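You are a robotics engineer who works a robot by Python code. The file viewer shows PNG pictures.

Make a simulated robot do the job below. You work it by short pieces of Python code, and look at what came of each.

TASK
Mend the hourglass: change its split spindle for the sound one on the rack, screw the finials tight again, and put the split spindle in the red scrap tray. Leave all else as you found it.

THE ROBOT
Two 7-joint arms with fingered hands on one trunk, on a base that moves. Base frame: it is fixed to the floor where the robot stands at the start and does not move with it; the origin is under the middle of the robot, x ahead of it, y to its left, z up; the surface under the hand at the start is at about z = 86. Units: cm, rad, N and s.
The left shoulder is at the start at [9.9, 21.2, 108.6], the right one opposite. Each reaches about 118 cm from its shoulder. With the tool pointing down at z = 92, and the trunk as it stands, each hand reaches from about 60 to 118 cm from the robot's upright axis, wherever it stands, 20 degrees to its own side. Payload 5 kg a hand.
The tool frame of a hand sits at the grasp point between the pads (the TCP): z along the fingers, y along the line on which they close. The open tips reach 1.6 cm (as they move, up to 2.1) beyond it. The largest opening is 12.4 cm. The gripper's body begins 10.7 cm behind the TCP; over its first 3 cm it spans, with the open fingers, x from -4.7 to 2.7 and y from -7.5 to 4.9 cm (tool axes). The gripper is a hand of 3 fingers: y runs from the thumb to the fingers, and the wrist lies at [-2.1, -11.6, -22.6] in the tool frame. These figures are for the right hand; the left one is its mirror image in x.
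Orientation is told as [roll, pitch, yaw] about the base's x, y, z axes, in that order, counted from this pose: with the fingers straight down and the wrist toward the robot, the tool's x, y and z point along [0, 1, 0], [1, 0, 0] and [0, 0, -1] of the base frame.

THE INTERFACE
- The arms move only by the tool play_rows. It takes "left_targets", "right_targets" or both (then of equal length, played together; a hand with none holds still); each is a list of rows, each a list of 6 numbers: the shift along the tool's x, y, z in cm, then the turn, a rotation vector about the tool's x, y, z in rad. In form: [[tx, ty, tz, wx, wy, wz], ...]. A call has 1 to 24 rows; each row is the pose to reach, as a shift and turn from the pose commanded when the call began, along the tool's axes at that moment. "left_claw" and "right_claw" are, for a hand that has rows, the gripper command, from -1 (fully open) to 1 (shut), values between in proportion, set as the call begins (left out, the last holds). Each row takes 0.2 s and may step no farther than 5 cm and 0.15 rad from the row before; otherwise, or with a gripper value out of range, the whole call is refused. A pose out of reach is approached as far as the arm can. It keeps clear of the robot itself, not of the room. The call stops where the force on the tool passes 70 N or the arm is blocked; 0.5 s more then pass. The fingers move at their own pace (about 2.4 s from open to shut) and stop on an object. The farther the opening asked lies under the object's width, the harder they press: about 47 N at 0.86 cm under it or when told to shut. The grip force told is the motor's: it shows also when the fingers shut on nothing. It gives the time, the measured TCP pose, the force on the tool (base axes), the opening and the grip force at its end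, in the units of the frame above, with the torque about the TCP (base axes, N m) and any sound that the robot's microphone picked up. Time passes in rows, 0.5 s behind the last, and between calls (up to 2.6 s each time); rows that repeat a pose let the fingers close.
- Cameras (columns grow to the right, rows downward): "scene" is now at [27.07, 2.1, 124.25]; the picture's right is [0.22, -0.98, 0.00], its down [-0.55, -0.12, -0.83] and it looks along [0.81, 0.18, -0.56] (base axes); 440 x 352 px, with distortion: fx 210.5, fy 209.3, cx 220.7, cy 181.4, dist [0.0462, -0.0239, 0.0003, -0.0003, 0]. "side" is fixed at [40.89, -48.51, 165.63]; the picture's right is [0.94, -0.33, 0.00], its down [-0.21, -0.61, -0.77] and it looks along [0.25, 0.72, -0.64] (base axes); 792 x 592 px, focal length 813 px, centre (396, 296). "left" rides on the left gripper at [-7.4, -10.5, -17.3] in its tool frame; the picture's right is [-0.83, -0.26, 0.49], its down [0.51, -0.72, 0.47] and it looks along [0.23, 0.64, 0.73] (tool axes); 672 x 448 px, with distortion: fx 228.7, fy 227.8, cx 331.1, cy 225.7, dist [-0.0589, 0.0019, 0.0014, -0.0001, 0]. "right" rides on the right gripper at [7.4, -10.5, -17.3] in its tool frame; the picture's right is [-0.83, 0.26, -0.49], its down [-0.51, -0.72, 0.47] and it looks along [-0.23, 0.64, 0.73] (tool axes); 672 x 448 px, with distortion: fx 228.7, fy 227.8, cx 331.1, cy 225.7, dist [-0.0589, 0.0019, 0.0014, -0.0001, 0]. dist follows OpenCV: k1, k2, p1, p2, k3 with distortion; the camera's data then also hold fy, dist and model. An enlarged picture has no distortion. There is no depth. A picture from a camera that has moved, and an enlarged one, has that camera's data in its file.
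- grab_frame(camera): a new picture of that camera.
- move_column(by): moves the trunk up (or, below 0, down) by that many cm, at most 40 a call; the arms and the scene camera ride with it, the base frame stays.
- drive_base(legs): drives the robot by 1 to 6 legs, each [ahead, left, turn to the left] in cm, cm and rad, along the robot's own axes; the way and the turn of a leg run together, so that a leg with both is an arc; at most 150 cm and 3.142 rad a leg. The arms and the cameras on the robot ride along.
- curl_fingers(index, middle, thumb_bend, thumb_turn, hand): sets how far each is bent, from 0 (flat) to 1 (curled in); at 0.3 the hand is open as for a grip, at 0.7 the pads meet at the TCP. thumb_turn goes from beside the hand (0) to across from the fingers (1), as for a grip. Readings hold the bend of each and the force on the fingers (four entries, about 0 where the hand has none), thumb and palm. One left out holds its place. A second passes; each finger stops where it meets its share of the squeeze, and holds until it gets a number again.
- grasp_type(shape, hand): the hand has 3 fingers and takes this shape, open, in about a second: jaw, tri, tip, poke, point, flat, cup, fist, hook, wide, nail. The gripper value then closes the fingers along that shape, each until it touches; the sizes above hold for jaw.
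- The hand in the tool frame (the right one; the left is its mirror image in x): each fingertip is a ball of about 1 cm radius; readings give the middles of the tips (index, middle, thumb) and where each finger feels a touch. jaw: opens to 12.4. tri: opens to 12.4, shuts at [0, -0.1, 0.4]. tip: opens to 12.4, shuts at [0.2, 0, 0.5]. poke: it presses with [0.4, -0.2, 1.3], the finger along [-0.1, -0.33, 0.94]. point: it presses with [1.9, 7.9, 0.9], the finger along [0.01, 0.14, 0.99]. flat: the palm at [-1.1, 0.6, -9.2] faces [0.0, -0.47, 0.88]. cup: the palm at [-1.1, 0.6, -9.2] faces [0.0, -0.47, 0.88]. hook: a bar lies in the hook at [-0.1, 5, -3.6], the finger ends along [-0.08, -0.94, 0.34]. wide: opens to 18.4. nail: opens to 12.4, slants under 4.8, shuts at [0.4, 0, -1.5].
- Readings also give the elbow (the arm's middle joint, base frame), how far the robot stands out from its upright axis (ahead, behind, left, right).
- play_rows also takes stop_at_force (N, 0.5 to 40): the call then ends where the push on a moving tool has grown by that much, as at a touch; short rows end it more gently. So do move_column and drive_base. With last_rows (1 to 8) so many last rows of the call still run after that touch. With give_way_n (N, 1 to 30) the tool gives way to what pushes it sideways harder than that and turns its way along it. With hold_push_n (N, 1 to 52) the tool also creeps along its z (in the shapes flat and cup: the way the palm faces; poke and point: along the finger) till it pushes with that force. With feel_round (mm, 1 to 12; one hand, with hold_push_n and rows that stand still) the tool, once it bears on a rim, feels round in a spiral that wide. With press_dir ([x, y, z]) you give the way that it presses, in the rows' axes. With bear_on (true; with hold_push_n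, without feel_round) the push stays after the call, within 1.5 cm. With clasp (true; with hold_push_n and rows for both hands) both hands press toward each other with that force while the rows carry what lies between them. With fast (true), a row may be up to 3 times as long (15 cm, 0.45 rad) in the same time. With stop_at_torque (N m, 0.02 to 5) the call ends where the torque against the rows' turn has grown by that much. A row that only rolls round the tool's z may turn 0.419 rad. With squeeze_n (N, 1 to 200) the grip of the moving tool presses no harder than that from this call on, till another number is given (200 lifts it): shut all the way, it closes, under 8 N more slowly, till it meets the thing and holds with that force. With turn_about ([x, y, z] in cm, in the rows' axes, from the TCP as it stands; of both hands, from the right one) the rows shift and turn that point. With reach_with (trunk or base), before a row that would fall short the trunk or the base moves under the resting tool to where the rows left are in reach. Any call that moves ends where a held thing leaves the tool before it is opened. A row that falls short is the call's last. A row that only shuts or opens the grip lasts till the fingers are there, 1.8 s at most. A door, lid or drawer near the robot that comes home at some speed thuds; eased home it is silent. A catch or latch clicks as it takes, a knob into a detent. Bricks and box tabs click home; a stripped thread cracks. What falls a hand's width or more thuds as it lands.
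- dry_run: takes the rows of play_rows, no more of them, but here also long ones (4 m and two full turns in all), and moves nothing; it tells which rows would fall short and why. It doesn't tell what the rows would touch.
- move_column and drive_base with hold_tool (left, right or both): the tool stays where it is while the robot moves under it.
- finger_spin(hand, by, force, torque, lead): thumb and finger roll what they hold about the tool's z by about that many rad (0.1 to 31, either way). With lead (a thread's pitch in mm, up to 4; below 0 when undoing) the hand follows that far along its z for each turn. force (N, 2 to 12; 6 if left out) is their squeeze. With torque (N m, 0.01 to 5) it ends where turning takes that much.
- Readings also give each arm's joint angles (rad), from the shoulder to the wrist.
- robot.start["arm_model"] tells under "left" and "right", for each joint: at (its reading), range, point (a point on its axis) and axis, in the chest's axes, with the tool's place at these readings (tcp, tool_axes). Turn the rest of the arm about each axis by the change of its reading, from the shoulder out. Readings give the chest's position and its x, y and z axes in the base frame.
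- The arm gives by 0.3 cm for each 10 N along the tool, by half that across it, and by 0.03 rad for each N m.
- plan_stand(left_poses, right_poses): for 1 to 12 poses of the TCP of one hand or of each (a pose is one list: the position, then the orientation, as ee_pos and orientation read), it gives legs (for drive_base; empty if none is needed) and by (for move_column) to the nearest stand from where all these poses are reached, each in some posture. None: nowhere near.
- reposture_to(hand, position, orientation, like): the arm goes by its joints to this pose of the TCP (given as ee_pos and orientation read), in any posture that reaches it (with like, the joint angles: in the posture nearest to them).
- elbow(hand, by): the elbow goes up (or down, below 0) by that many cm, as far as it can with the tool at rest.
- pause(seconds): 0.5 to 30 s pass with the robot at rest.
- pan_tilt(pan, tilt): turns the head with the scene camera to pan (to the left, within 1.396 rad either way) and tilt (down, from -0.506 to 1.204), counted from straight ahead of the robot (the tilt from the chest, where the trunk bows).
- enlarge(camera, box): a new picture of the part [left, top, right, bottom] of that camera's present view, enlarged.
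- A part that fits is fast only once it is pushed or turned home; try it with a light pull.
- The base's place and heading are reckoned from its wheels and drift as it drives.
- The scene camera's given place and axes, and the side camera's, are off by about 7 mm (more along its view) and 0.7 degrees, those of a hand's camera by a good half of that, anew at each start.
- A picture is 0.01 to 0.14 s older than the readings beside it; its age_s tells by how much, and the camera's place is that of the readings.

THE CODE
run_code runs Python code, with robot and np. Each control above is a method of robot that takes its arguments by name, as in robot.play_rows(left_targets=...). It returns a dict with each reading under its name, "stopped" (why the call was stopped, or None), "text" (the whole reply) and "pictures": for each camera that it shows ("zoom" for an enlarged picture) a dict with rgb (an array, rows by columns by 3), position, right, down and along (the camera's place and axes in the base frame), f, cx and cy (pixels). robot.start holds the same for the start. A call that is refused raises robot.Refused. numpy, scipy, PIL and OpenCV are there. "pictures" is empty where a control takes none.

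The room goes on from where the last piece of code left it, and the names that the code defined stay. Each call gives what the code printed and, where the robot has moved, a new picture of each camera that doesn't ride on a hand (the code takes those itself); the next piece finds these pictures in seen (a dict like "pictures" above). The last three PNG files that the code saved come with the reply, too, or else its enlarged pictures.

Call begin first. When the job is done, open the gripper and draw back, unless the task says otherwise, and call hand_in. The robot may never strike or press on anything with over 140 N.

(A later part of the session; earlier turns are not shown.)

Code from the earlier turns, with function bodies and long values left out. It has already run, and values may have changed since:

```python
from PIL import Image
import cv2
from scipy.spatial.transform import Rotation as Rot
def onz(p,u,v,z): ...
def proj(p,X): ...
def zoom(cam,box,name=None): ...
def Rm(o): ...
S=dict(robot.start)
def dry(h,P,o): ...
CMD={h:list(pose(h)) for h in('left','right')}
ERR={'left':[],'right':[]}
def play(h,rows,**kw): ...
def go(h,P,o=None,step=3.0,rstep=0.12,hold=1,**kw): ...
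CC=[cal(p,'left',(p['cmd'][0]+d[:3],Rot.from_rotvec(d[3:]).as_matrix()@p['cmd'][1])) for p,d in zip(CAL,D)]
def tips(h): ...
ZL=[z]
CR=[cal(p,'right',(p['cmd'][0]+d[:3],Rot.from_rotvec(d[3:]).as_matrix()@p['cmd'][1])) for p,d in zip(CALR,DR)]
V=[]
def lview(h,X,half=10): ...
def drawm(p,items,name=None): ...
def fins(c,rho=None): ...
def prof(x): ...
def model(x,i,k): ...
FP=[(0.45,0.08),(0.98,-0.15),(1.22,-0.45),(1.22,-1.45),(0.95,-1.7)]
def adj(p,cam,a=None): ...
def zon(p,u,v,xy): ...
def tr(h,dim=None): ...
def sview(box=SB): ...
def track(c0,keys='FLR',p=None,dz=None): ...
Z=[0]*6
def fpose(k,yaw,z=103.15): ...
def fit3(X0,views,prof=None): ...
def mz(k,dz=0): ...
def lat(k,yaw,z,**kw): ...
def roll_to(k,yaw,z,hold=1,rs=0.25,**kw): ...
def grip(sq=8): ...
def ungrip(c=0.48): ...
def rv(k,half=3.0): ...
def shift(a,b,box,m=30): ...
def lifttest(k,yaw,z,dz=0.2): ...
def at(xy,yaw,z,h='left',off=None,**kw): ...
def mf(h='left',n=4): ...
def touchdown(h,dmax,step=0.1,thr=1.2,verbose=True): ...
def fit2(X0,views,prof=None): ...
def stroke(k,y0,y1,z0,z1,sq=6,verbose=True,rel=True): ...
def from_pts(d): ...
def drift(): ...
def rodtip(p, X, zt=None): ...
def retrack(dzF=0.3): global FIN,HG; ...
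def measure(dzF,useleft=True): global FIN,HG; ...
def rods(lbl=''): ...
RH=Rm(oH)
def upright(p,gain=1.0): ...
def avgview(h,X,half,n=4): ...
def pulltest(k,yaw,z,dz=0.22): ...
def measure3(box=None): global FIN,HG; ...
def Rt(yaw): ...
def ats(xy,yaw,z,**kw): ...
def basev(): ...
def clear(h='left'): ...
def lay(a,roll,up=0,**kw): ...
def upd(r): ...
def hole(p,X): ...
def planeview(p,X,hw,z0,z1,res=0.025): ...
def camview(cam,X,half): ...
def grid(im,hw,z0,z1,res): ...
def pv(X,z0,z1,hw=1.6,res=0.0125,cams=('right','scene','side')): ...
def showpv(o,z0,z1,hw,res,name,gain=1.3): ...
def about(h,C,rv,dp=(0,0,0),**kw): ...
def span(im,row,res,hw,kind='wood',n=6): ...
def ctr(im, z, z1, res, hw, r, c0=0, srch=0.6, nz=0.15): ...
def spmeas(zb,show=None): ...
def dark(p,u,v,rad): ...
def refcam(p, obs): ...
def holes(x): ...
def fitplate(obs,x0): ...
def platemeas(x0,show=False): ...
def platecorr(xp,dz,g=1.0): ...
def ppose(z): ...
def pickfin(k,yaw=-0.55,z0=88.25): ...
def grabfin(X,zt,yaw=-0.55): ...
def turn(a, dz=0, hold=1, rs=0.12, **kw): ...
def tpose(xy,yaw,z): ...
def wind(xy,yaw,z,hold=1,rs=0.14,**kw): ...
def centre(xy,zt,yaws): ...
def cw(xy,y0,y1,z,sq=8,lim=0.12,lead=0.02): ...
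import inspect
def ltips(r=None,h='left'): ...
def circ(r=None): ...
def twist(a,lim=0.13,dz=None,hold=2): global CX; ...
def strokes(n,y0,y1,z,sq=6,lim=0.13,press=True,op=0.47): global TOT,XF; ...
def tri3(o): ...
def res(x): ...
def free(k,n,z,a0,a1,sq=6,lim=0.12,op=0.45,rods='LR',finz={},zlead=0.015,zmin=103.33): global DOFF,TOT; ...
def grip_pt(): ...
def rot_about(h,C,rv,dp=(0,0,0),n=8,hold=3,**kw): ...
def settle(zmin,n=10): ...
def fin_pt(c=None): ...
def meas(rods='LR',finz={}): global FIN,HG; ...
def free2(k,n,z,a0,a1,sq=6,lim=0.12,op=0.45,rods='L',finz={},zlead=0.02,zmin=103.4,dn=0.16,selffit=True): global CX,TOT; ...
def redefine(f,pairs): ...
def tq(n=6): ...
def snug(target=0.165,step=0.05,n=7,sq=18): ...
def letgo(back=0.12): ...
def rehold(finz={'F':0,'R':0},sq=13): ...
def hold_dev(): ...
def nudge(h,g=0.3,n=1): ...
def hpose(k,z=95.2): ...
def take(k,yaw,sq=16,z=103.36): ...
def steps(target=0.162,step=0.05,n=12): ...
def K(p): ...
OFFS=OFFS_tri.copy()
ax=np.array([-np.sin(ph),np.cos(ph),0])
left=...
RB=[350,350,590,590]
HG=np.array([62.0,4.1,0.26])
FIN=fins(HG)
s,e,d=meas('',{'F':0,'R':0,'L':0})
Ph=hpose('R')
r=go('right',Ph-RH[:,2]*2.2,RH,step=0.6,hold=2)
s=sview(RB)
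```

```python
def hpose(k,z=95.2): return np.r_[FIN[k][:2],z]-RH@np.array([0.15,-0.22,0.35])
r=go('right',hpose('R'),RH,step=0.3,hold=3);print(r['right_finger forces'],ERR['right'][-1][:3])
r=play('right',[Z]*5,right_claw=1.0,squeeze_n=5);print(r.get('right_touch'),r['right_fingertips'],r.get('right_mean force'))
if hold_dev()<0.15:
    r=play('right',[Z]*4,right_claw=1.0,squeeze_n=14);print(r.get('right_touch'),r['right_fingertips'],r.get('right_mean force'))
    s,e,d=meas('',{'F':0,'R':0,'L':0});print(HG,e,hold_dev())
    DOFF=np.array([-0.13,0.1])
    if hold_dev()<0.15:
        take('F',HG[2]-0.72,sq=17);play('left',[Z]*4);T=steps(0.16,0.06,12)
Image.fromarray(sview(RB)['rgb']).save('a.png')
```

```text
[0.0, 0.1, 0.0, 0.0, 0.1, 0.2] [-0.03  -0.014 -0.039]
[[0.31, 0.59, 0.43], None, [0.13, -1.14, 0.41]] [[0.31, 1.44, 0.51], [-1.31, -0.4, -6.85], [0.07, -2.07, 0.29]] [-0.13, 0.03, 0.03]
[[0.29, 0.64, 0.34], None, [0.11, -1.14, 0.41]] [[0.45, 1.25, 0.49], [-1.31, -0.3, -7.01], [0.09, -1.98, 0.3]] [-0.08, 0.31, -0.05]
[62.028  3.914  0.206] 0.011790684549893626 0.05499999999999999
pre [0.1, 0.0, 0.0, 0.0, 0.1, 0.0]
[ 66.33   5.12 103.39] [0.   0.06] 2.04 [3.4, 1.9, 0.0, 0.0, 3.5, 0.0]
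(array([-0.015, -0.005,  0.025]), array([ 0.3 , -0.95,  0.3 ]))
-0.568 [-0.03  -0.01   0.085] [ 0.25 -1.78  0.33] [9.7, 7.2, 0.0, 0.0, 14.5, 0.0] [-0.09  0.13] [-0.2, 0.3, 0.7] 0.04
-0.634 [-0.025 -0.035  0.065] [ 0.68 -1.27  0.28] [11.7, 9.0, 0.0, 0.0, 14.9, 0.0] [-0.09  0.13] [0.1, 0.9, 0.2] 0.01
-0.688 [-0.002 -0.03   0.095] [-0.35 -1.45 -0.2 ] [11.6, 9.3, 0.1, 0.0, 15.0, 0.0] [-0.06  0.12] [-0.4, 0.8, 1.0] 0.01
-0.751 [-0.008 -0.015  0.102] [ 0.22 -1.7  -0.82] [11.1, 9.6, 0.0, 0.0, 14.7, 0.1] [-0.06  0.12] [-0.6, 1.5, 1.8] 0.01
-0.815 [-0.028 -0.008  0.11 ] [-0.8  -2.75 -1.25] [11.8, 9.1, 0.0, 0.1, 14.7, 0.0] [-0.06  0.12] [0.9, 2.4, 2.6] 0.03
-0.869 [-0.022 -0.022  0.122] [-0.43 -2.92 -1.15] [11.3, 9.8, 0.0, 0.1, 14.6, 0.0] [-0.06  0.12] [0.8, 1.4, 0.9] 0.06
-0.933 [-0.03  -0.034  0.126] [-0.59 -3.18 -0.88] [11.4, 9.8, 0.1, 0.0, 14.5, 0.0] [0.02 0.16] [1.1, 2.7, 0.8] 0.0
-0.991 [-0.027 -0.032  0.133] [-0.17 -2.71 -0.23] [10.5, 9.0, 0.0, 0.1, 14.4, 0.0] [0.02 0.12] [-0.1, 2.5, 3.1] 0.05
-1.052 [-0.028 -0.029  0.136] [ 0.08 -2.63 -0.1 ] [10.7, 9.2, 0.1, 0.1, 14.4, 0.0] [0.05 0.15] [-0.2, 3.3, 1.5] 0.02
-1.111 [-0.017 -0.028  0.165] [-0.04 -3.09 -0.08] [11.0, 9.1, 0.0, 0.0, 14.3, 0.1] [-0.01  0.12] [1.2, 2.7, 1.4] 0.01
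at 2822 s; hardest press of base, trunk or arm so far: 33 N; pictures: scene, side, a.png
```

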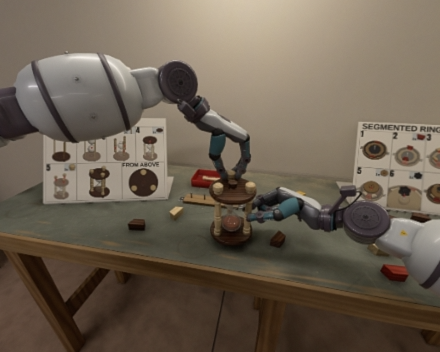

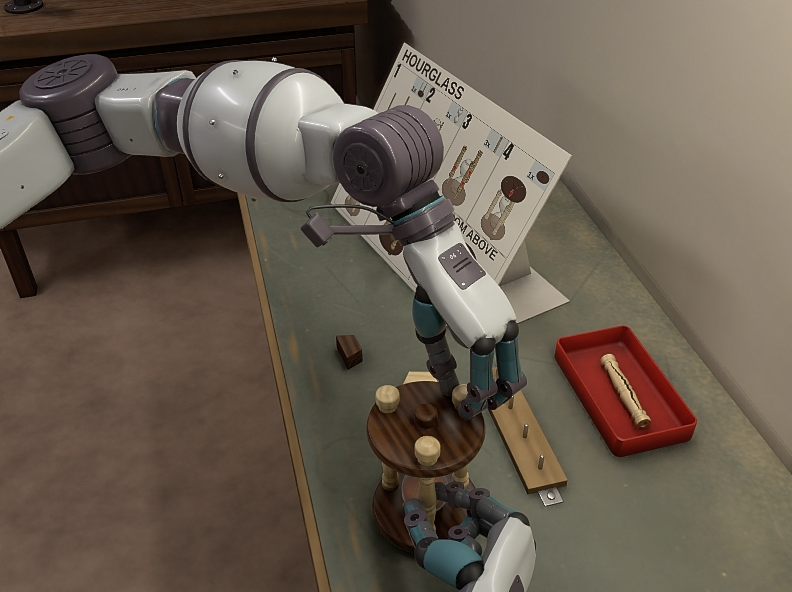

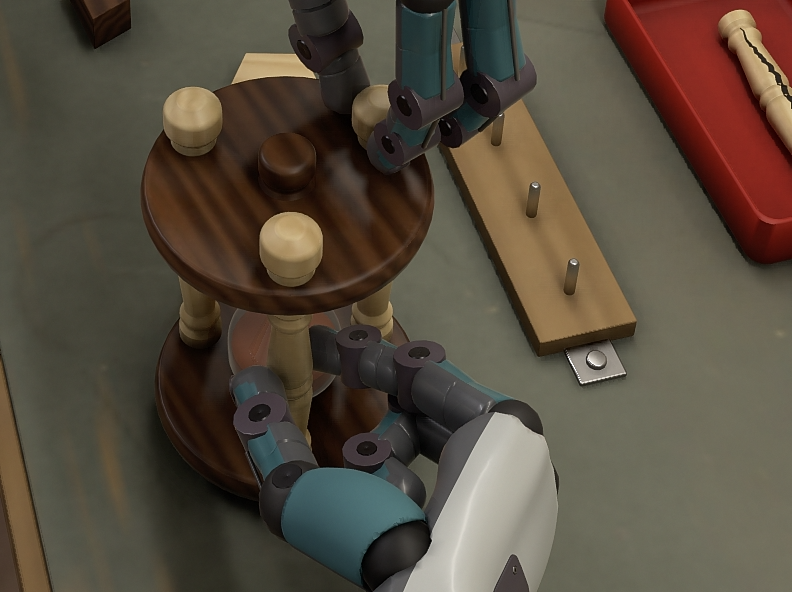

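```python
def stp(a,n=8):
    Xc,c,rad=circ();P,R=CMD['left']
    r=rot_about('left',P+R@np.r_[(c+OFFS[:2])/2,0.42],[0,0,a],n=2,hold=1);T,F=tq(n)
    print(r['left_orientation'][2],T,F,S['left_finger forces'],c.round(2),round(hold_dev(),2));return T
print(tq(10))
for i in range(7):
    T=stp(0.05)
    if hold_dev()>0.2: break
```

```text
(array([-0.029, -0.039,  0.158]), array([-0.48, -3.17, -0.44]))
-1.066 [-0.022 -0.015  0.062] [-0.92 -2.41 -1.  ] [11.2, 9.4, 0.0, 0.1, 14.1, 0.0] [-0.03  0.18] 0.02
-1.017 [-0.023 -0.01   0.011] [-0.25 -1.51 -0.28] [9.7, 6.6, 0.0, 0.0, 10.0, 0.0] [0.1  0.11] 0.01
-0.969 [ 0.018  0.01  -0.086] [-1.41 -1.19  0.06] [14.0, 9.0, 0.1, 0.0, 15.0, 0.1] [0.1  0.03] 0.03
-0.917 [ 0.036 -0.001 -0.138] [-1.05  0.34  0.16] [14.4, 8.3, 0.1, 0.1, 15.5, 0.0] [0.1  0.03] 0.06
-0.87 [ 0.026 -0.004 -0.09 ] [-0.79  0.28  0.21] [12.1, 8.7, 0.1, 0.0, 14.8, 0.0] [0.09 0.04] 0.04
-0.819 [-0.01   0.009 -0.109] [-1.14 -0.42 -0.06] [12.4, 8.9, 0.0, 0.0, 14.9, 0.0] [0.01 0.08] 0.05
-0.767 [ 0.018 -0.018 -0.116] [-0.96 -0.34 -0.12] [12.5, 9.3, 0.0, 0.0, 15.1, 0.1] [0.01 0.08] 0.02
at 2850 s; hardest press of base, trunk or arm so far: 33 N; pictures: scene, side
```

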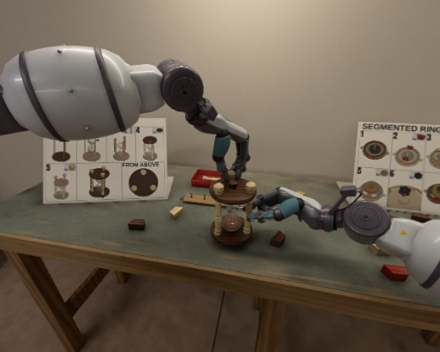

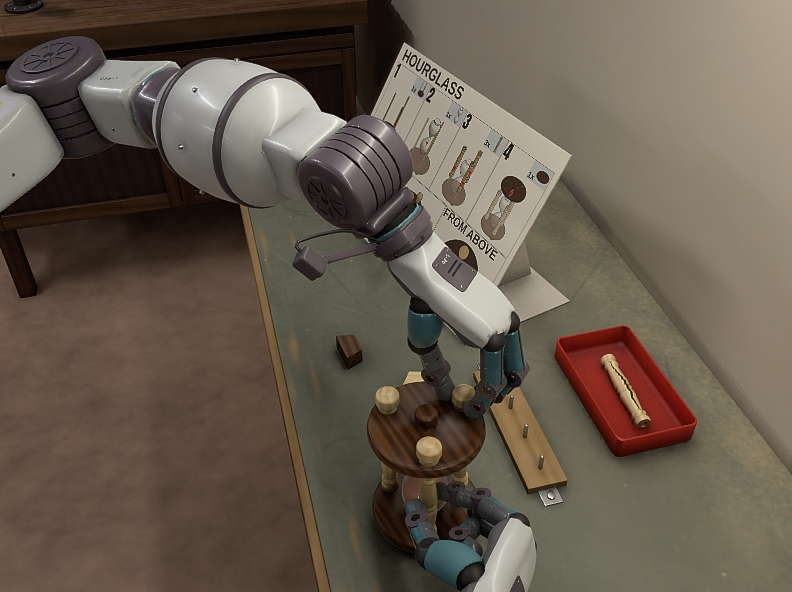

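```python
T=steps(0.162,0.06,11)
letgo(0.03)
s,e,d=meas('',{'F':0,'R':0});print(HG,e,hold_dev())
if hold_dev()>0.12: rehold(sq=14)
DOFF=np.array([-0.15,0.0]);yaw=HG[2]+2.094-1.3;print(yaw)
take('L',yaw,sq=17);play('left',[Z]*5);print(tq(4));T=steps(0.155,0.05,9)
Image.fromarray(sview(RB)['rgb']).save('a.png')
```

```text
-0.825 [-0.012  0.    -0.035] [-0.38 -0.12 -0.  ] [10.1, 8.1, 0.1, 0.0, 11.6, 0.1] [0.01 0.08] [-0.1, -0.3, 0.3] 0.04
-0.884 [0.012 0.    0.03 ] [-0.   -0.82 -0.05] [9.5, 8.0, 0.0, 0.0, 10.8, 0.0] [0.01 0.07] [0.4, -0.4, 0.1] 0.01
-0.938 [-0.038  0.008  0.065] [-0.43 -1.4  -0.43] [11.2, 10.6, 0.1, 0.0, 15.3, 0.0] [0.02 0.08] [0.0, 1.2, 0.4] 0.03
-1.002 [-0.062 -0.03   0.128] [ 0.22 -2.05 -0.82] [10.9, 11.5, 0.1, 0.1, 15.1, 0.1] [-0.03  0.18] [-0.7, 2.0, 0.6] 0.01
-1.061 [-0.046 -0.014  0.15 ] [ 0.2  -2.65  0.09] [10.7, 12.5, 0.1, 0.1, 14.9, 0.0] [-0.03  0.18] [0.0, 2.0, 1.2] 0.02
-1.123 [-0.018  0.004  0.158] [-0.03 -2.76 -0.36] [10.7, 11.6, 0.0, 0.0, 14.9, 0.1] [-0.03  0.16] [0.1, 2.5, 1.2] 0.01
-1.182 [ 0.006 -0.009  0.176] [ 0.81 -2.67  0.14] [10.5, 12.1, 0.0, 0.1, 15.3, 0.0] [-0.03  0.16] [-1.0, 2.7, 1.0] 0.05
[62.213  3.971  0.187] 0.0016297615843328117 0.03999999999999998
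0.9805922877155002
pre [0.0, 0.0, 0.0, 0.1, 0.0, 0.1]
[ 58.95   7.5  103.26] [ 0.13 -0.03] 2.1 [2.5, 3.1, 0.0, 0.0, 2.8, 0.0]
(array([-0.013,  0.008,  0.01 ]), array([ 0.32,  0.9 , -0.4 ]))
(array([-0.022,  0.02 ,  0.012]), array([ 0.05,  0.85, -0.15]))
0.932 [-0.01   0.02   0.028] [ 0.52  0.42 -0.55] [5.1, 5.7, 0.0, 0.0, 9.6, 0.1] [-0.04 -0.01] [-0.2, -0.5, 0.5] 0.01
0.883 [-0.022  0.005  0.048] [ 1.08  0.18 -1.12] [8.5, 9.4, 0.0, 0.0, 13.3, 0.0] [ 0.04 -0.  ] [-1.1, -0.3, -1.3] 0.01
0.832 [-0.025 -0.018  0.085] [ 1.72 -0.35 -0.2 ] [8.9, 9.7, 0.0, 0.1, 13.4, 0.0] [-0.    0.02] [-2.1, 0.9, -0.3] 0.02
0.783 [-0.015 -0.015  0.115] [ 1.8   0.05 -0.2 ] [9.2, 9.7, 0.0, 0.0, 13.5, 0.1] [-0.    0.02] [-2.1, 0.7, -0.4] 0.01
0.735 [ 0.013 -0.017  0.136] [ 1.81  0.69 -0.02] [9.1, 10.4, 0.0, 0.1, 13.5, 0.0] [-0.   -0.03] [-2.1, -0.2, -1.0] 0.02
0.687 [ 0.015 -0.021  0.182] [ 1.74  1.39 -0.07] [9.3, 11.4, 0.0, 0.0, 14.0, 0.1] [-0.11 -0.  ] [-1.8, 0.1, 1.2] 0.02
at 2913 s; hardest press of base, trunk or arm so far: 33 N; pictures: scene, side, a.png
```

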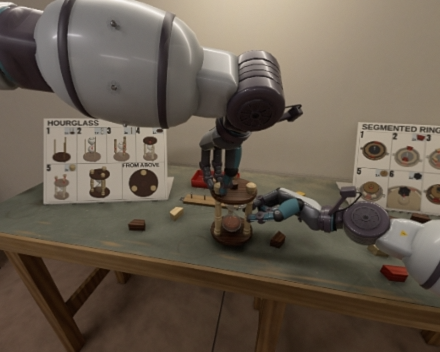

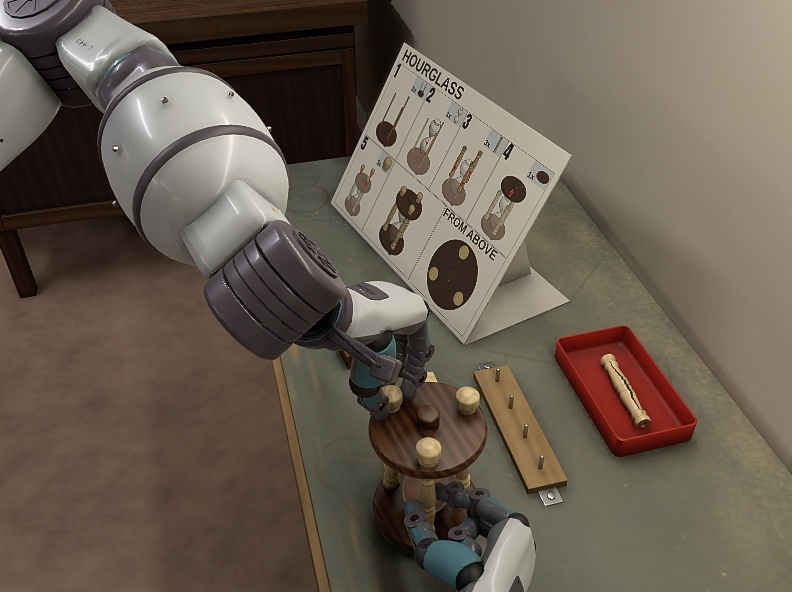

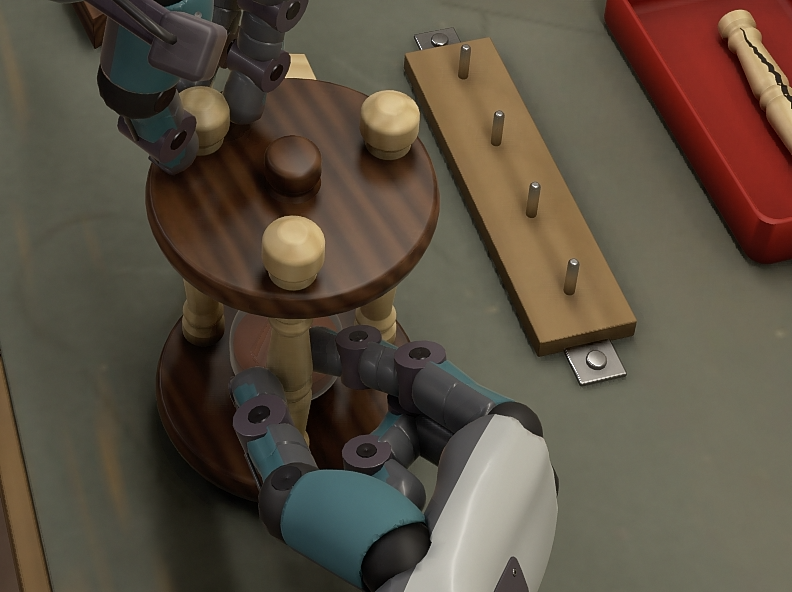

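```python
letgo(0.04)
play('right',[Z]*2,right_claw=1.0,squeeze_n=5);r=play('right',[Z]*4,right_claw=0.5);print(r['right_finger forces'])
go('right',CMD['right'][0]-RH[:,2]*3,step=0.4,hold=1);r=go('right',CMD['right'][0]-RH[:,2]*7+[0,0,3],step=1.5,hold=1);print(r['right_elbow'])
r=go('right',CMD['right'][0]+[0,-8,10],step=2,hold=1);print(r['right_elbow'])
ats([60,18],0.0,116,hold=1)
s,e,d=meas('',{'F':0,'R':0,'L':0});print(HG,e)
for nm in ['V','ZL','CC','CR']:
    v=globals().get(nm);print(nm,type(v),len(v) if hasattr(v,'__len__') else '', list(v.keys())[:12] if isinstance(v,dict) else [type(x) for x in v][:5])
for k,p in robot.start['pictures'].items(): print(k,p['rgb'].shape,p['position'])
```

```text
[0.0, 0.0, 0.1, 0.0, 0.0, 0.0]
[21.93, -60.56, 101.4]
[19.18, -62.82, 105.25]
[62.195  3.938  0.188] 0.009658715657486994
V <class 'list'> 4 [<class 'dict'>, <class 'dict'>, <class 'dict'>, <class 'dict'>]
ZL <class 'list'> 2 [<class 'dict'>, <class 'dict'>]
CC <class 'list'> 12 [<class 'dict'>, <class 'dict'>, <class 'dict'>, <class 'dict'>, <class 'dict'>]
CR <class 'list'> 13 [<class 'dict'>, <class 'dict'>, <class 'dict'>, <class 'dict'>, <class 'dict'>]
scene (352, 440, 3) [ 27.07   2.1  124.25]
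right (448, 672, 3) [ 51.01 -24.71 126.99]
left (448, 672, 3) [ 56.59  24.09 132.5 ]
side (592, 792, 3) [ 40.89 -48.51 165.63]
at 2931 s; hardest press of base, trunk or arm so far: 33 N; pictures: scene, side, 3374_zoom.png
```

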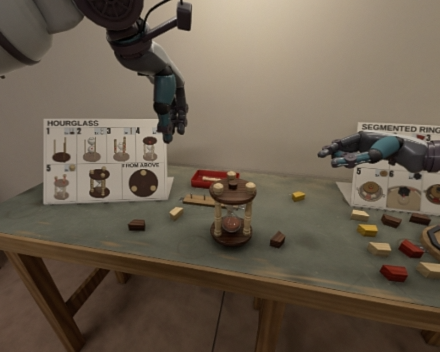

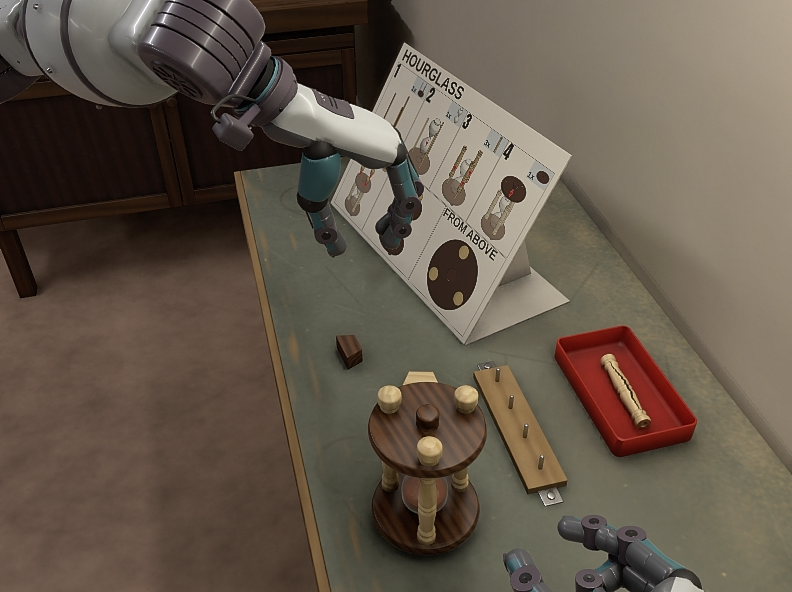

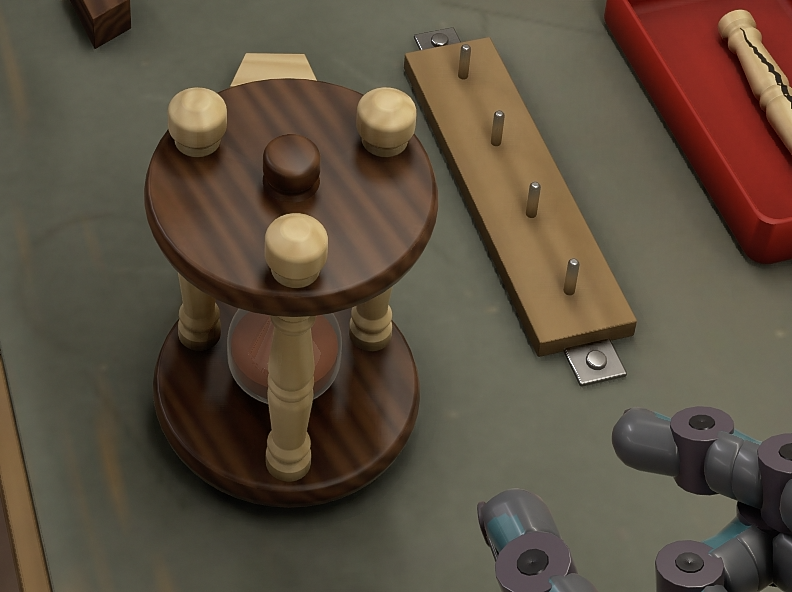

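```python
from PIL import ImageDraw
def ortho(p,x0,x1,y0,y1,z,res=0.04,gain=1.5):
    xs=np.arange(x1,x0,-res);ys=np.arange(y1,y0,-res)
    Xg,Yg=np.meshgrid(xs,ys,indexing='ij');P=np.c_[Xg.ravel(),Yg.ravel(),np.full(Xg.size,z)]
    uv=proj(p,P).astype('f4').reshape(len(xs),len(ys),2)
    im=cv2.remap(p['rgb'],uv[...,0],uv[...,1],cv2.INTER_CUBIC);im=(255*(im/255.)**(1/gain)).astype('u1')
    I=Image.fromarray(im);d=ImageDraw.Draw(I)
    for x in range(int(np.ceil(x0)),int(x1)+1):
        for y in range(int(np.ceil(y0)),int(y1)+1):
            if x%2==0 and y%2==0:
                u,v=(y1-y)/res,(x1-x)/res;d.ellipse([u-1,v-1,u+1,v+1],fill='cyan')
    for x in range(int(np.ceil(x0)),int(x1)+1):
        if x%2==0: d.text((1,(x1-x)/res-5),str(x),fill='yellow')
    for y in range(int(np.ceil(y0)),int(y1)+1):
        if y%2==0: d.text(((y1-y)/res-5,1),str(y),fill='yellow')
    return np.array(I)
B=(55,67,-14,-2,88.0)
sp=robot.start['pictures']
ims=[ortho(sp['scene'],*B),ortho(sp['right'],*B),ortho(sp['left'],*B),ortho(V[0],*B),ortho(V[1],*B),ortho(V[2],*B),ortho(CC[0],*B),ortho(CR[0],*B)]
Image.fromarray(np.vstack([np.hstack(ims[:4]),np.hstack(ims[4:])])).save('a.png')
print([np.round(p['position'],1) for p in V+ZL+CC+CR])
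```

```text
[array([ 48.4,   2.8, 127.9]), array([ 52.5,   2.5, 126.9]), array([ 48.9,  17.7, 126.9]), array([ 47.4, -30.6, 116.1]), array([ 49.1,   3.1, 127. ]), array([ 47.1,   7.2, 126.9]), array([ 47.1,  16.5, 129. ]), array([ 43.6,  10. , 126.8]), array([ 48.1,  13.5, 130.1]), array([ 42.3,   8.5, 124.3]), array([ 53.1,   4.6, 129.6]), array([ 51.7,   3.2, 127. ]), array([ 57.8,   0.5, 126.9]), array([ 52.9,  -1.6, 129. ]), array([ 47.2,  -3.1, 126.9]), array([ 43.3,  -2.6, 127. ]), array([ 54.4,   3.4, 127. ]), array([ 49.1,   3.1, 126.9]), array([ 46.4,  -7. , 128.7]), array([ 42.9,  -0.3, 126.5]), array([ 47.3,  -3.5, 130.1]), array([ 41.6,   1.5, 123.9]), array([ 52.4,   5.5, 129.4]), array([ 51.3,   7.1, 126.7]), array([ 56.4,   9.3, 126.8]), array([ 51.2,  10.8, 128.6]), array([ 46.6,  12.2, 126.7]), array([ 42.7,  10.5, 126.7]), array([ 53.6,   5.6, 126.8]), array([ 48.4,   5.9, 126.8]), array([ 49.5, -13.3, 122.7])]
at 2931 s; hardest press of base, trunk or arm so far: 33 N; pictures: a.png
```

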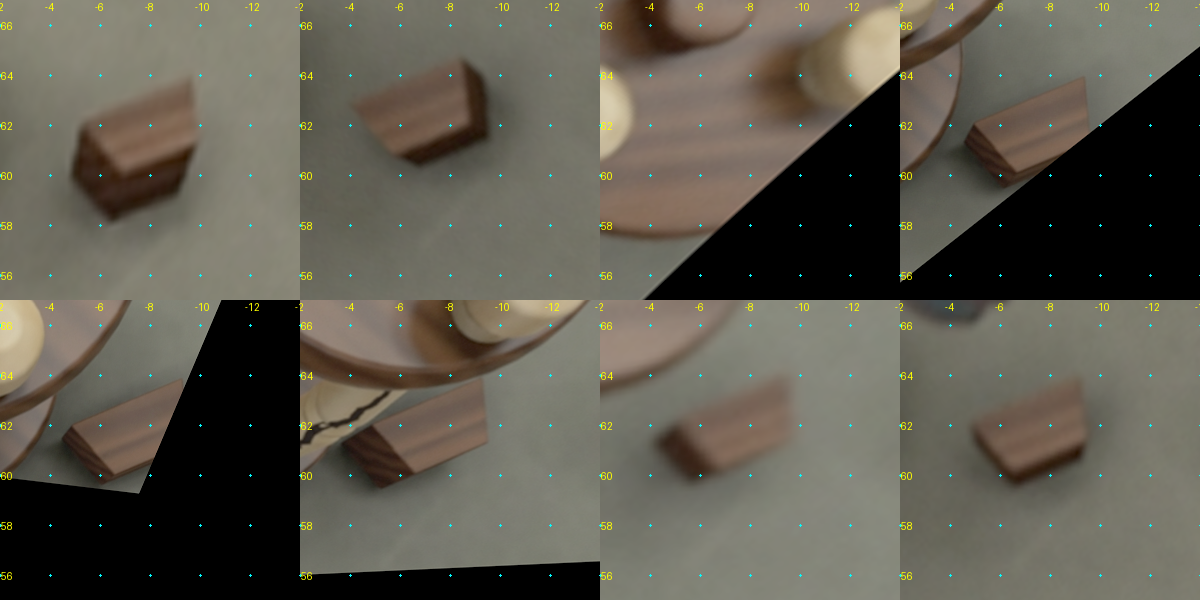

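```python
r=go('right',np.array([63,-22,112.]),Rm([0.3,0,0.2]),step=2,rstep=0.1,hold=2);print(r['right_elbow'],ERR['right'][-1]);nudge('right',0.4)
r=go('right',np.array([63,-15,104.]),Rm([0.3,0,0.0]),step=2,rstep=0.1,hold=2);print(r['right_elbow'],ERR['right'][-1]);nudge('right',0.4)
Xb=np.array([61,-10,88.])
c1=lview('right',Xb,6);c2=camview('scene',Xb,6)
B=(55,67,-16,-4,88.0)
Image.fromarray(np.hstack([ortho(c1,*B,res=0.025),ortho(c2,*B,res=0.025)])).save('a.png')
```

```text
[23.74, -61.02, 116.22] [ 0.05   0.06  -0.04  -0.003  0.004  0.002]
[26.47, -58.83, 114.97] [ 0.04   0.05   0.06  -0.001  0.004  0.005]
at 2936 s; hardest press of base, trunk or arm so far: 33 N; pictures: scene, side, a.png
```

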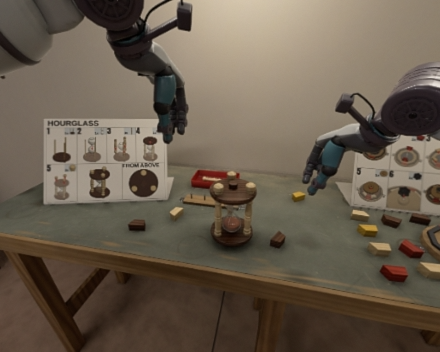

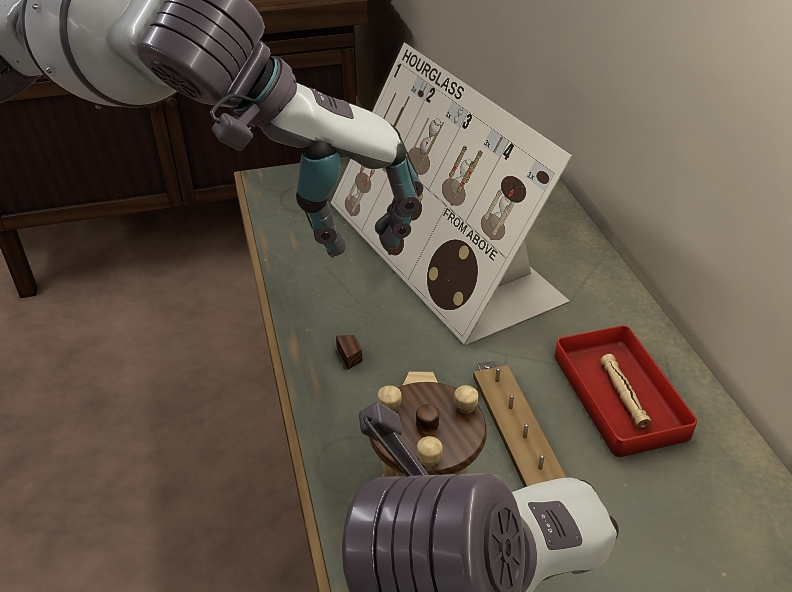

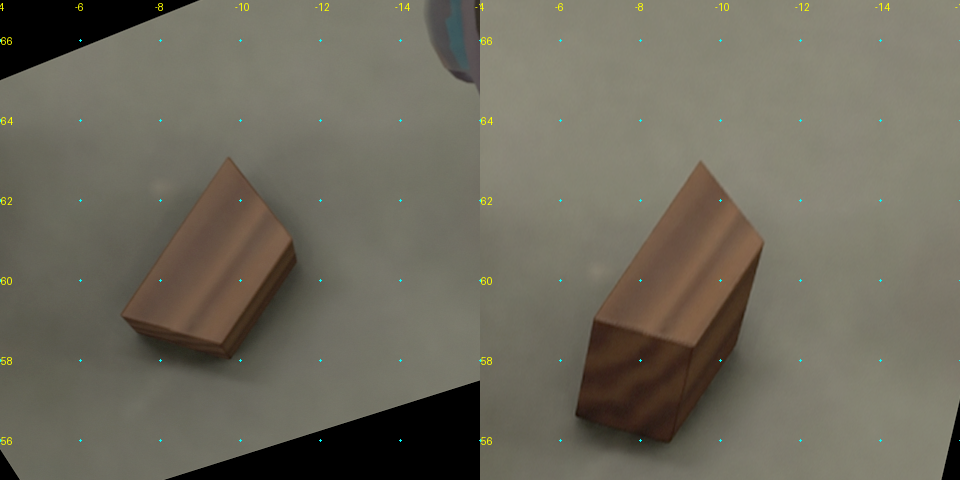

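```python
OR=np.array([0.15,-0.15,0.42])
def RBk(yaw): return Rm([0,0,yaw])@Rot.from_rotvec([0,0.3,0]).as_matrix()@Rot.from_rotvec([-0.03,0,0]).as_matrix()
print(RBk(0.974)[:,2],RBk(0.974)[:,1]);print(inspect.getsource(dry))
C0=np.array([60.4,-9.4]);C1=np.array([61.88,-7.61]);y0,y1=0.974,0.406
def bp(C,yaw,z): R=RBk(yaw);return np.r_[C,z]-R@OR,R
for C,yw,zz in[(C0,y0,95),(C0,y0,87.6),(C1,y1,87.6)]:
    P,R=bp(C,yw,zz);print(dry('right',P,R))
```

```text
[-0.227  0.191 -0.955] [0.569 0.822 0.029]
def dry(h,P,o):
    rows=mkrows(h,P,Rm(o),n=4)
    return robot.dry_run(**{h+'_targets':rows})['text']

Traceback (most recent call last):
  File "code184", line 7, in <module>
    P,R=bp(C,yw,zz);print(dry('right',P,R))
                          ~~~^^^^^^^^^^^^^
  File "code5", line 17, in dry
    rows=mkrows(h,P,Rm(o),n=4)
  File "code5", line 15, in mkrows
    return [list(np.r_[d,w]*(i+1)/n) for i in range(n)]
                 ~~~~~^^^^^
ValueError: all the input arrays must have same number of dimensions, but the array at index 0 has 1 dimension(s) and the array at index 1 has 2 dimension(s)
at 2936 s; hardest press of base, trunk or arm so far: 33 N; pictures: none, as the robot has not moved
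```

```python
def dryR(h,P,R):
    p0,Ra=CMD[h];d=Ra.T@(P-p0);w=Rot.from_matrix(Ra.T@R).as_rotvec()
    return robot.dry_run(**{h+'_targets':[list(map(float,np.r_[d,w]*(i+1)/4)) for i in range(4)]})['text']
ok=True
for C,yw,zz in[(C0,y0,95),(C0,y0,87.6),(C1,y1,87.6)]:
    print(dryR('right',*bp(C,yw,zz))[:400])
```

```text
right hand would fall short: row 4 (row 4: joint 7 at its end (1 is at the shoulder); short by 1.3 cm and 0.122 rad; another posture of the arm reaches the last pose; with reach_with the robot looks for a place from which the rows are in reach)
right fingertips at the last pose, as now bent (base frame): [[62.0, -7.2, 94.9], [62.8, -11.5, 100.3], [59.2, -11.5, 94.9]]
right hand would fall short: row 4 (row 4: joint 7 at its end (1 is at the shoulder); short by 2.8 cm and 0.157 rad; another posture of the arm reaches the last pose; with reach_with the robot looks for a place from which the rows are in reach)
right fingertips at the last pose, as now bent (base frame): [[62.0, -7.2, 87.5], [62.8, -11.5, 92.9], [59.2, -11.5, 87.5]]
every row is in reach
right fingertips at the last pose, as now bent (base frame): [[64.4, -6.6, 87.5], [62.8, -10.7, 92.9], [59.7, -8.7, 87.5]]
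at 2936 s; hardest press of base, trunk or arm so far: 33 N; pictures: scene, side
```

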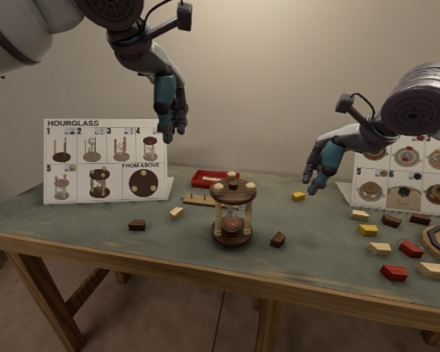

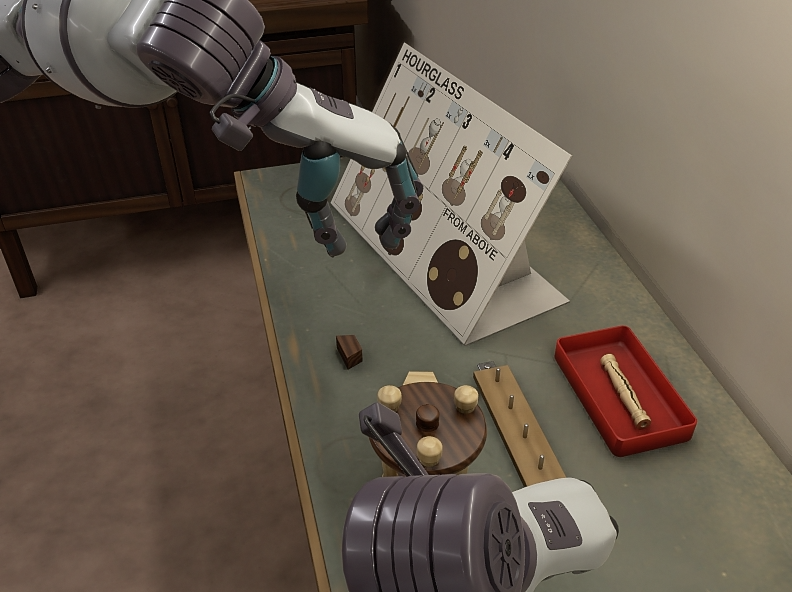

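```python
y0=0.72
print(dryR('right',*bp(C0,y0,87.6))[:200])
r=go('right',*bp(C0+[0,-2],y0,100),step=1.5,rstep=0.1,hold=2,right_claw=0.42);nudge('right',0.4);print(r['right_elbow'],r['stopped'])
r=go('right',*bp(C0,y0,91),step=1.0,hold=2);nudge('right',0.4);print(ERR['right'][-1],r['right_joint angles'],r['right_fingertips'])
c1=lview('right',np.r_[C0,88.5],5);b=zoom('scene',[205,150,325,260])
```

```text
every row is in reach
right fingertips at the last pose, as now bent (base frame): [[62.5, -7.7, 87.5], [62.2, -12.1, 92.9], [58.7, -11.1, 87.5]]
[27.8, -57.87, 111.61] None
[ 0.12  -0.079 -0.151 -0.004  0.001 -0.002] [1.991, 0.93, -1.365, 1.874, -1.539, 0.944, -2.854] [[0.2, 2.69, 0.53], [-1.31, -0.5, -5.68], [0.06, -2.81, 0.33]]
at 2940 s; hardest press of base, trunk or arm so far: 33 N; pictures: scene, side, 3391_zoom.png, 3392_zoom.png
```

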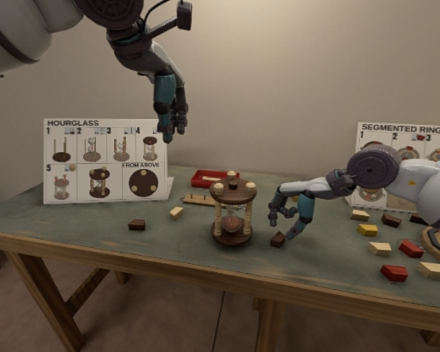

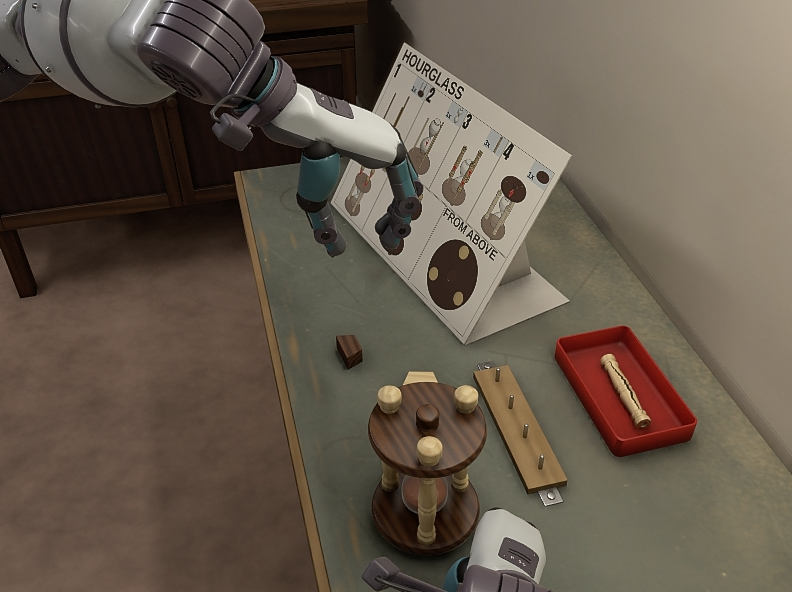

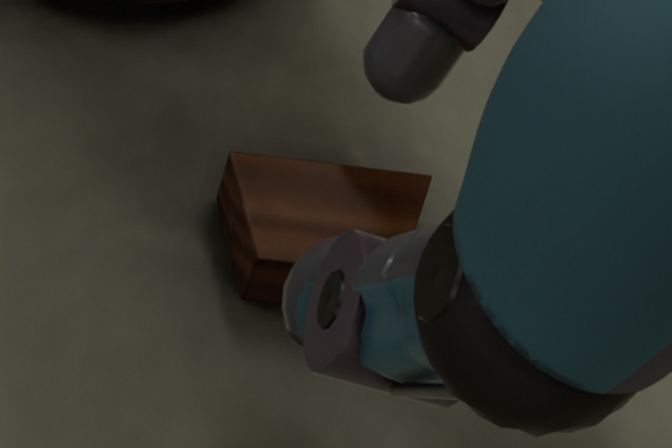

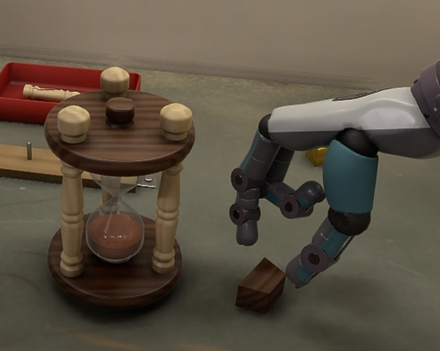

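```python
A=onz(c1,231,152,88);Bc=onz(c1,431,176,88);D=onz(c1,257,258,88);print(A,Bc,D)
r=go('right',*bp(C0,y0,88.3),step=0.5,hold=3);print(r['right_finger forces'],r.get('right_mean force'),ERR['right'][-1][:3])
touchdown('right',0.9,0.15,thr=1.5)
r=go('right',CMD['right'][0]+[0,0,0.2],hold=3);print(r.get('right_mean force'),CMD['right'][0]+CMD['right'][1]@OR)
r=play('right',[Z]*7,right_claw=1.0,squeeze_n=5);print(r.get('right_touch'),r['right_fingertips'],r.get('right_mean force'),r['right_finger forces'])
c1=lview('right',np.r_[C0,88],5);b=zoom('scene',[240,200,320,260])
```

```text
[59.316 -6.682 88.   ] [63.285 -9.359 88.   ] [58.571 -9.167 88.   ]
[0.0, 0.1, 0.0, 0.1, 0.0, 0.0] [0.07, -0.13, 0.16] [-0.06   0.241 -0.041]
88.51 [-0.07  0.03 -0.31] | 88.36 [-0.13 -0.08 -0.23] | 88.21 [-0.06  0.29  0.2 ] | 88.06 [-0.05  0.16 -0.27] | 87.91 [-0.03  0.08 -0.01] | 87.76 [-0.05 -0.05 -0.2 ] | no touch
[-0.13, -0.03, -0.17] [60.4 -9.4 87.6]
[[0.08, 1.44, 0.38], None, [0.19, -1.21, 0.41]] [[0.22, 2.05, 0.38], [-1.33, -0.29, -6.87], [0.07, -2.12, 0.35]] [0.02, -0.15, 0.07] [3.8, 0.0, 0.1, 0.0, 3.7, 0.0]
at 2954 s; hardest press of base, trunk or arm so far: 33 N; pictures: scene, side, 3405_zoom.png, 3406_zoom.png
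```

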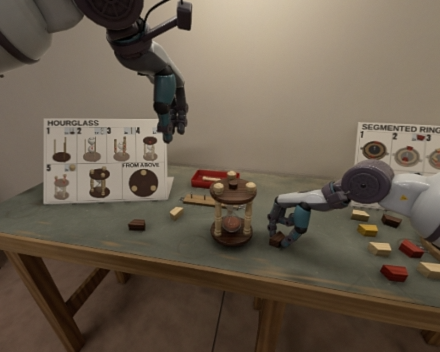

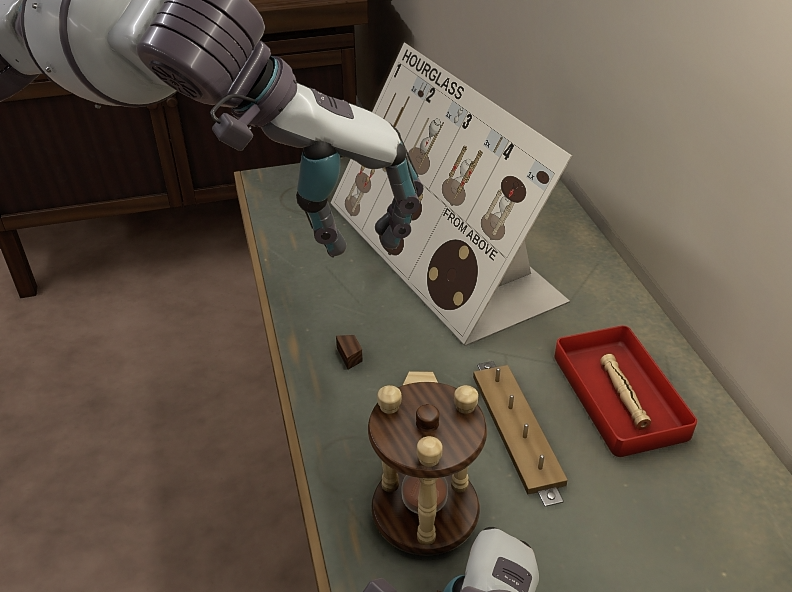

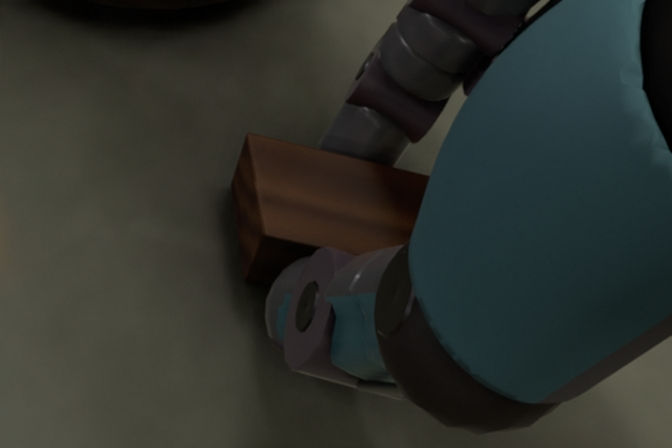

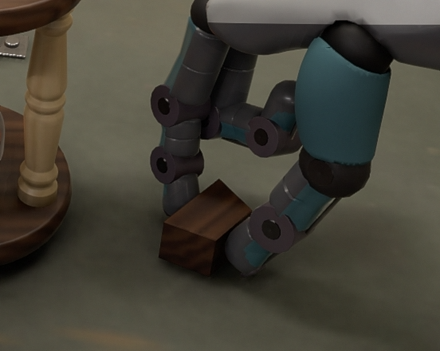

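```python
A=onz(c1,248,133,88);E=onz(c1,428,176,88);D=onz(c1,264,235,88);ang=np.arctan2(*(E-A)[1::-1]);print(A,D,np.degrees(ang))
da=np.radians(-66.7)-ang;Q=Rot.from_rotvec([0,0,da]).as_matrix()
G=CMD['right'][0]+CMD['right'][1]@OR
A=A-[0.1,0.2,0];D=D-[0.1,0.2,0]
dp=np.mean([np.array([62.1,-5.05,88])-(G+Q@(A-G)),np.array([60.1,-6.6,88])-(G+Q@(D-G))],0);dp[2]=0;print(da,dp,G+dp)
play('right',[Z]*2,right_claw=1.0,squeeze_n=7)
r=go('right',CMD['right'][0]+[0,0,0.3],step=0.15,hold=1)
r=rot_about('right',G+[0,0,0.3],[0,0,da],dp=dp,n=14,hold=3);print(r.get('right_mean force'),r.get('right_touch'),ERR['right'][-1])
touchdown('right',0.45,0.15,thr=1.0)
c1=lview('right',np.r_[C1,88],5);b=zoom('scene',[240,200,320,260])
```

```text
[59.804 -6.577 88.   ] [58.779 -8.993 88.   ] -40.73134805355339
-0.4532384787699275 [1.166 1.773 0.   ] [61.566 -7.627 87.6  ]
[0.03, -0.53, 0.06] [[0.04, 1.42, 0.42], None, [0.17, -1.21, 0.46]] [ 0.01   0.12   0.019  0.006 -0.002 -0.005]
88.11 [ 0.13 -0.26 -0.15] | 87.96 [ 0.08  0.34 -0.23] | 87.81 [0.3  0.26 0.26] | no touch
at 2963 s; hardest press of base, trunk or arm so far: 33 N; pictures: scene, side, 3416_zoom.png, 3417_zoom.png
```

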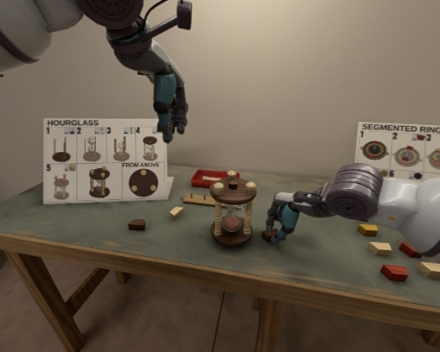

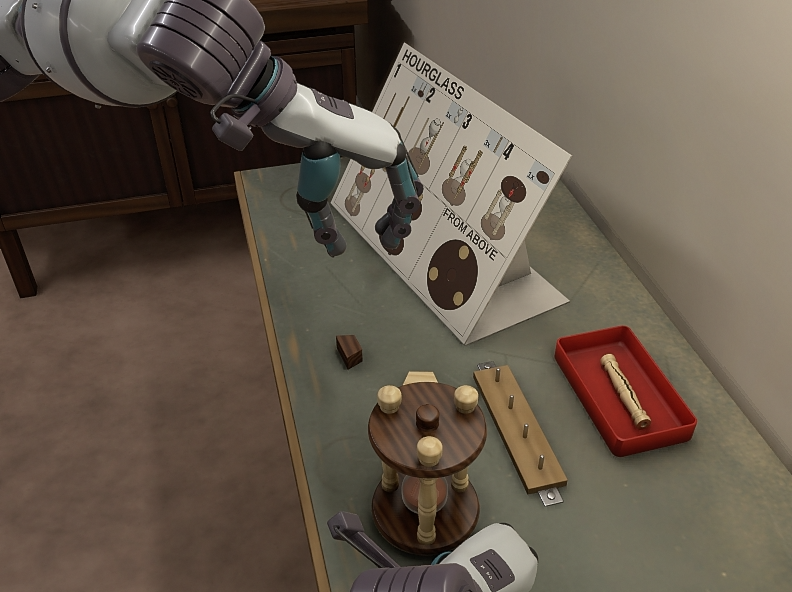

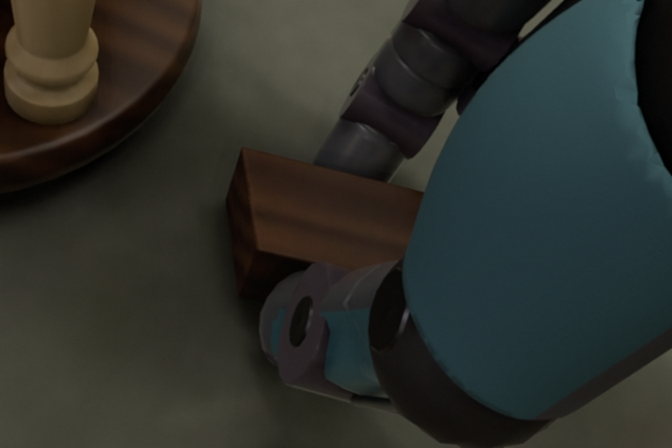

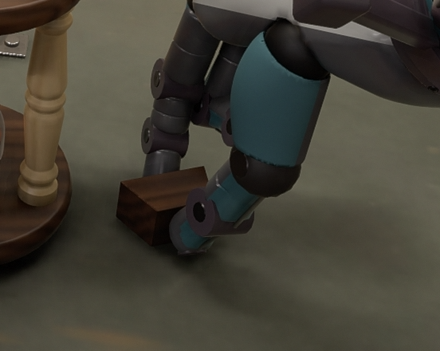

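```python
r=play('right',[Z]*5,right_claw=0.42);print(r['right_finger forces'])
go('right',CMD['right'][0]-CMD['right'][1][:,2]*4,step=0.6,hold=1)
go('right',CMD['right'][0]+[0,-5,9],step=1.5,hold=1)
r=go('right',np.array([63,-15,104.]),Rm([0.3,0,0.0]),step=2,rstep=0.1,hold=2);nudge('right',0.3)
Xb=np.array([62,-7.6,88.]);c1=lview('right',Xb,6);c2=camview('scene',Xb,6);B=(55,67,-14,-2,88.0)
Image.fromarray(np.hstack([ortho(V[0],*B),ortho(CR[0],*B),ortho(c1,*B),ortho(c2,*B)])).save('a.png')
r=go('right',np.array([62,-26,114.]),Rm([0,0,0.0]),step=2,rstep=0.1,hold=2,right_claw=-0.5);print(r['right_elbow'])
r=go('left',np.array([60,26,116.]),Rm([0,0,0.0]),step=2,rstep=0.1,hold=2,left_claw=-0.5);print(r['left_elbow'])
```

```text
[0.1, 0.0, 0.1, 0.0, 0.1, 0.0]
[24.79, -59.65, 119.43]
[21.51, 60.54, 124.58]
at 2974 s; hardest press of base, trunk or arm so far: 33 N; pictures: scene, side, a.png
```

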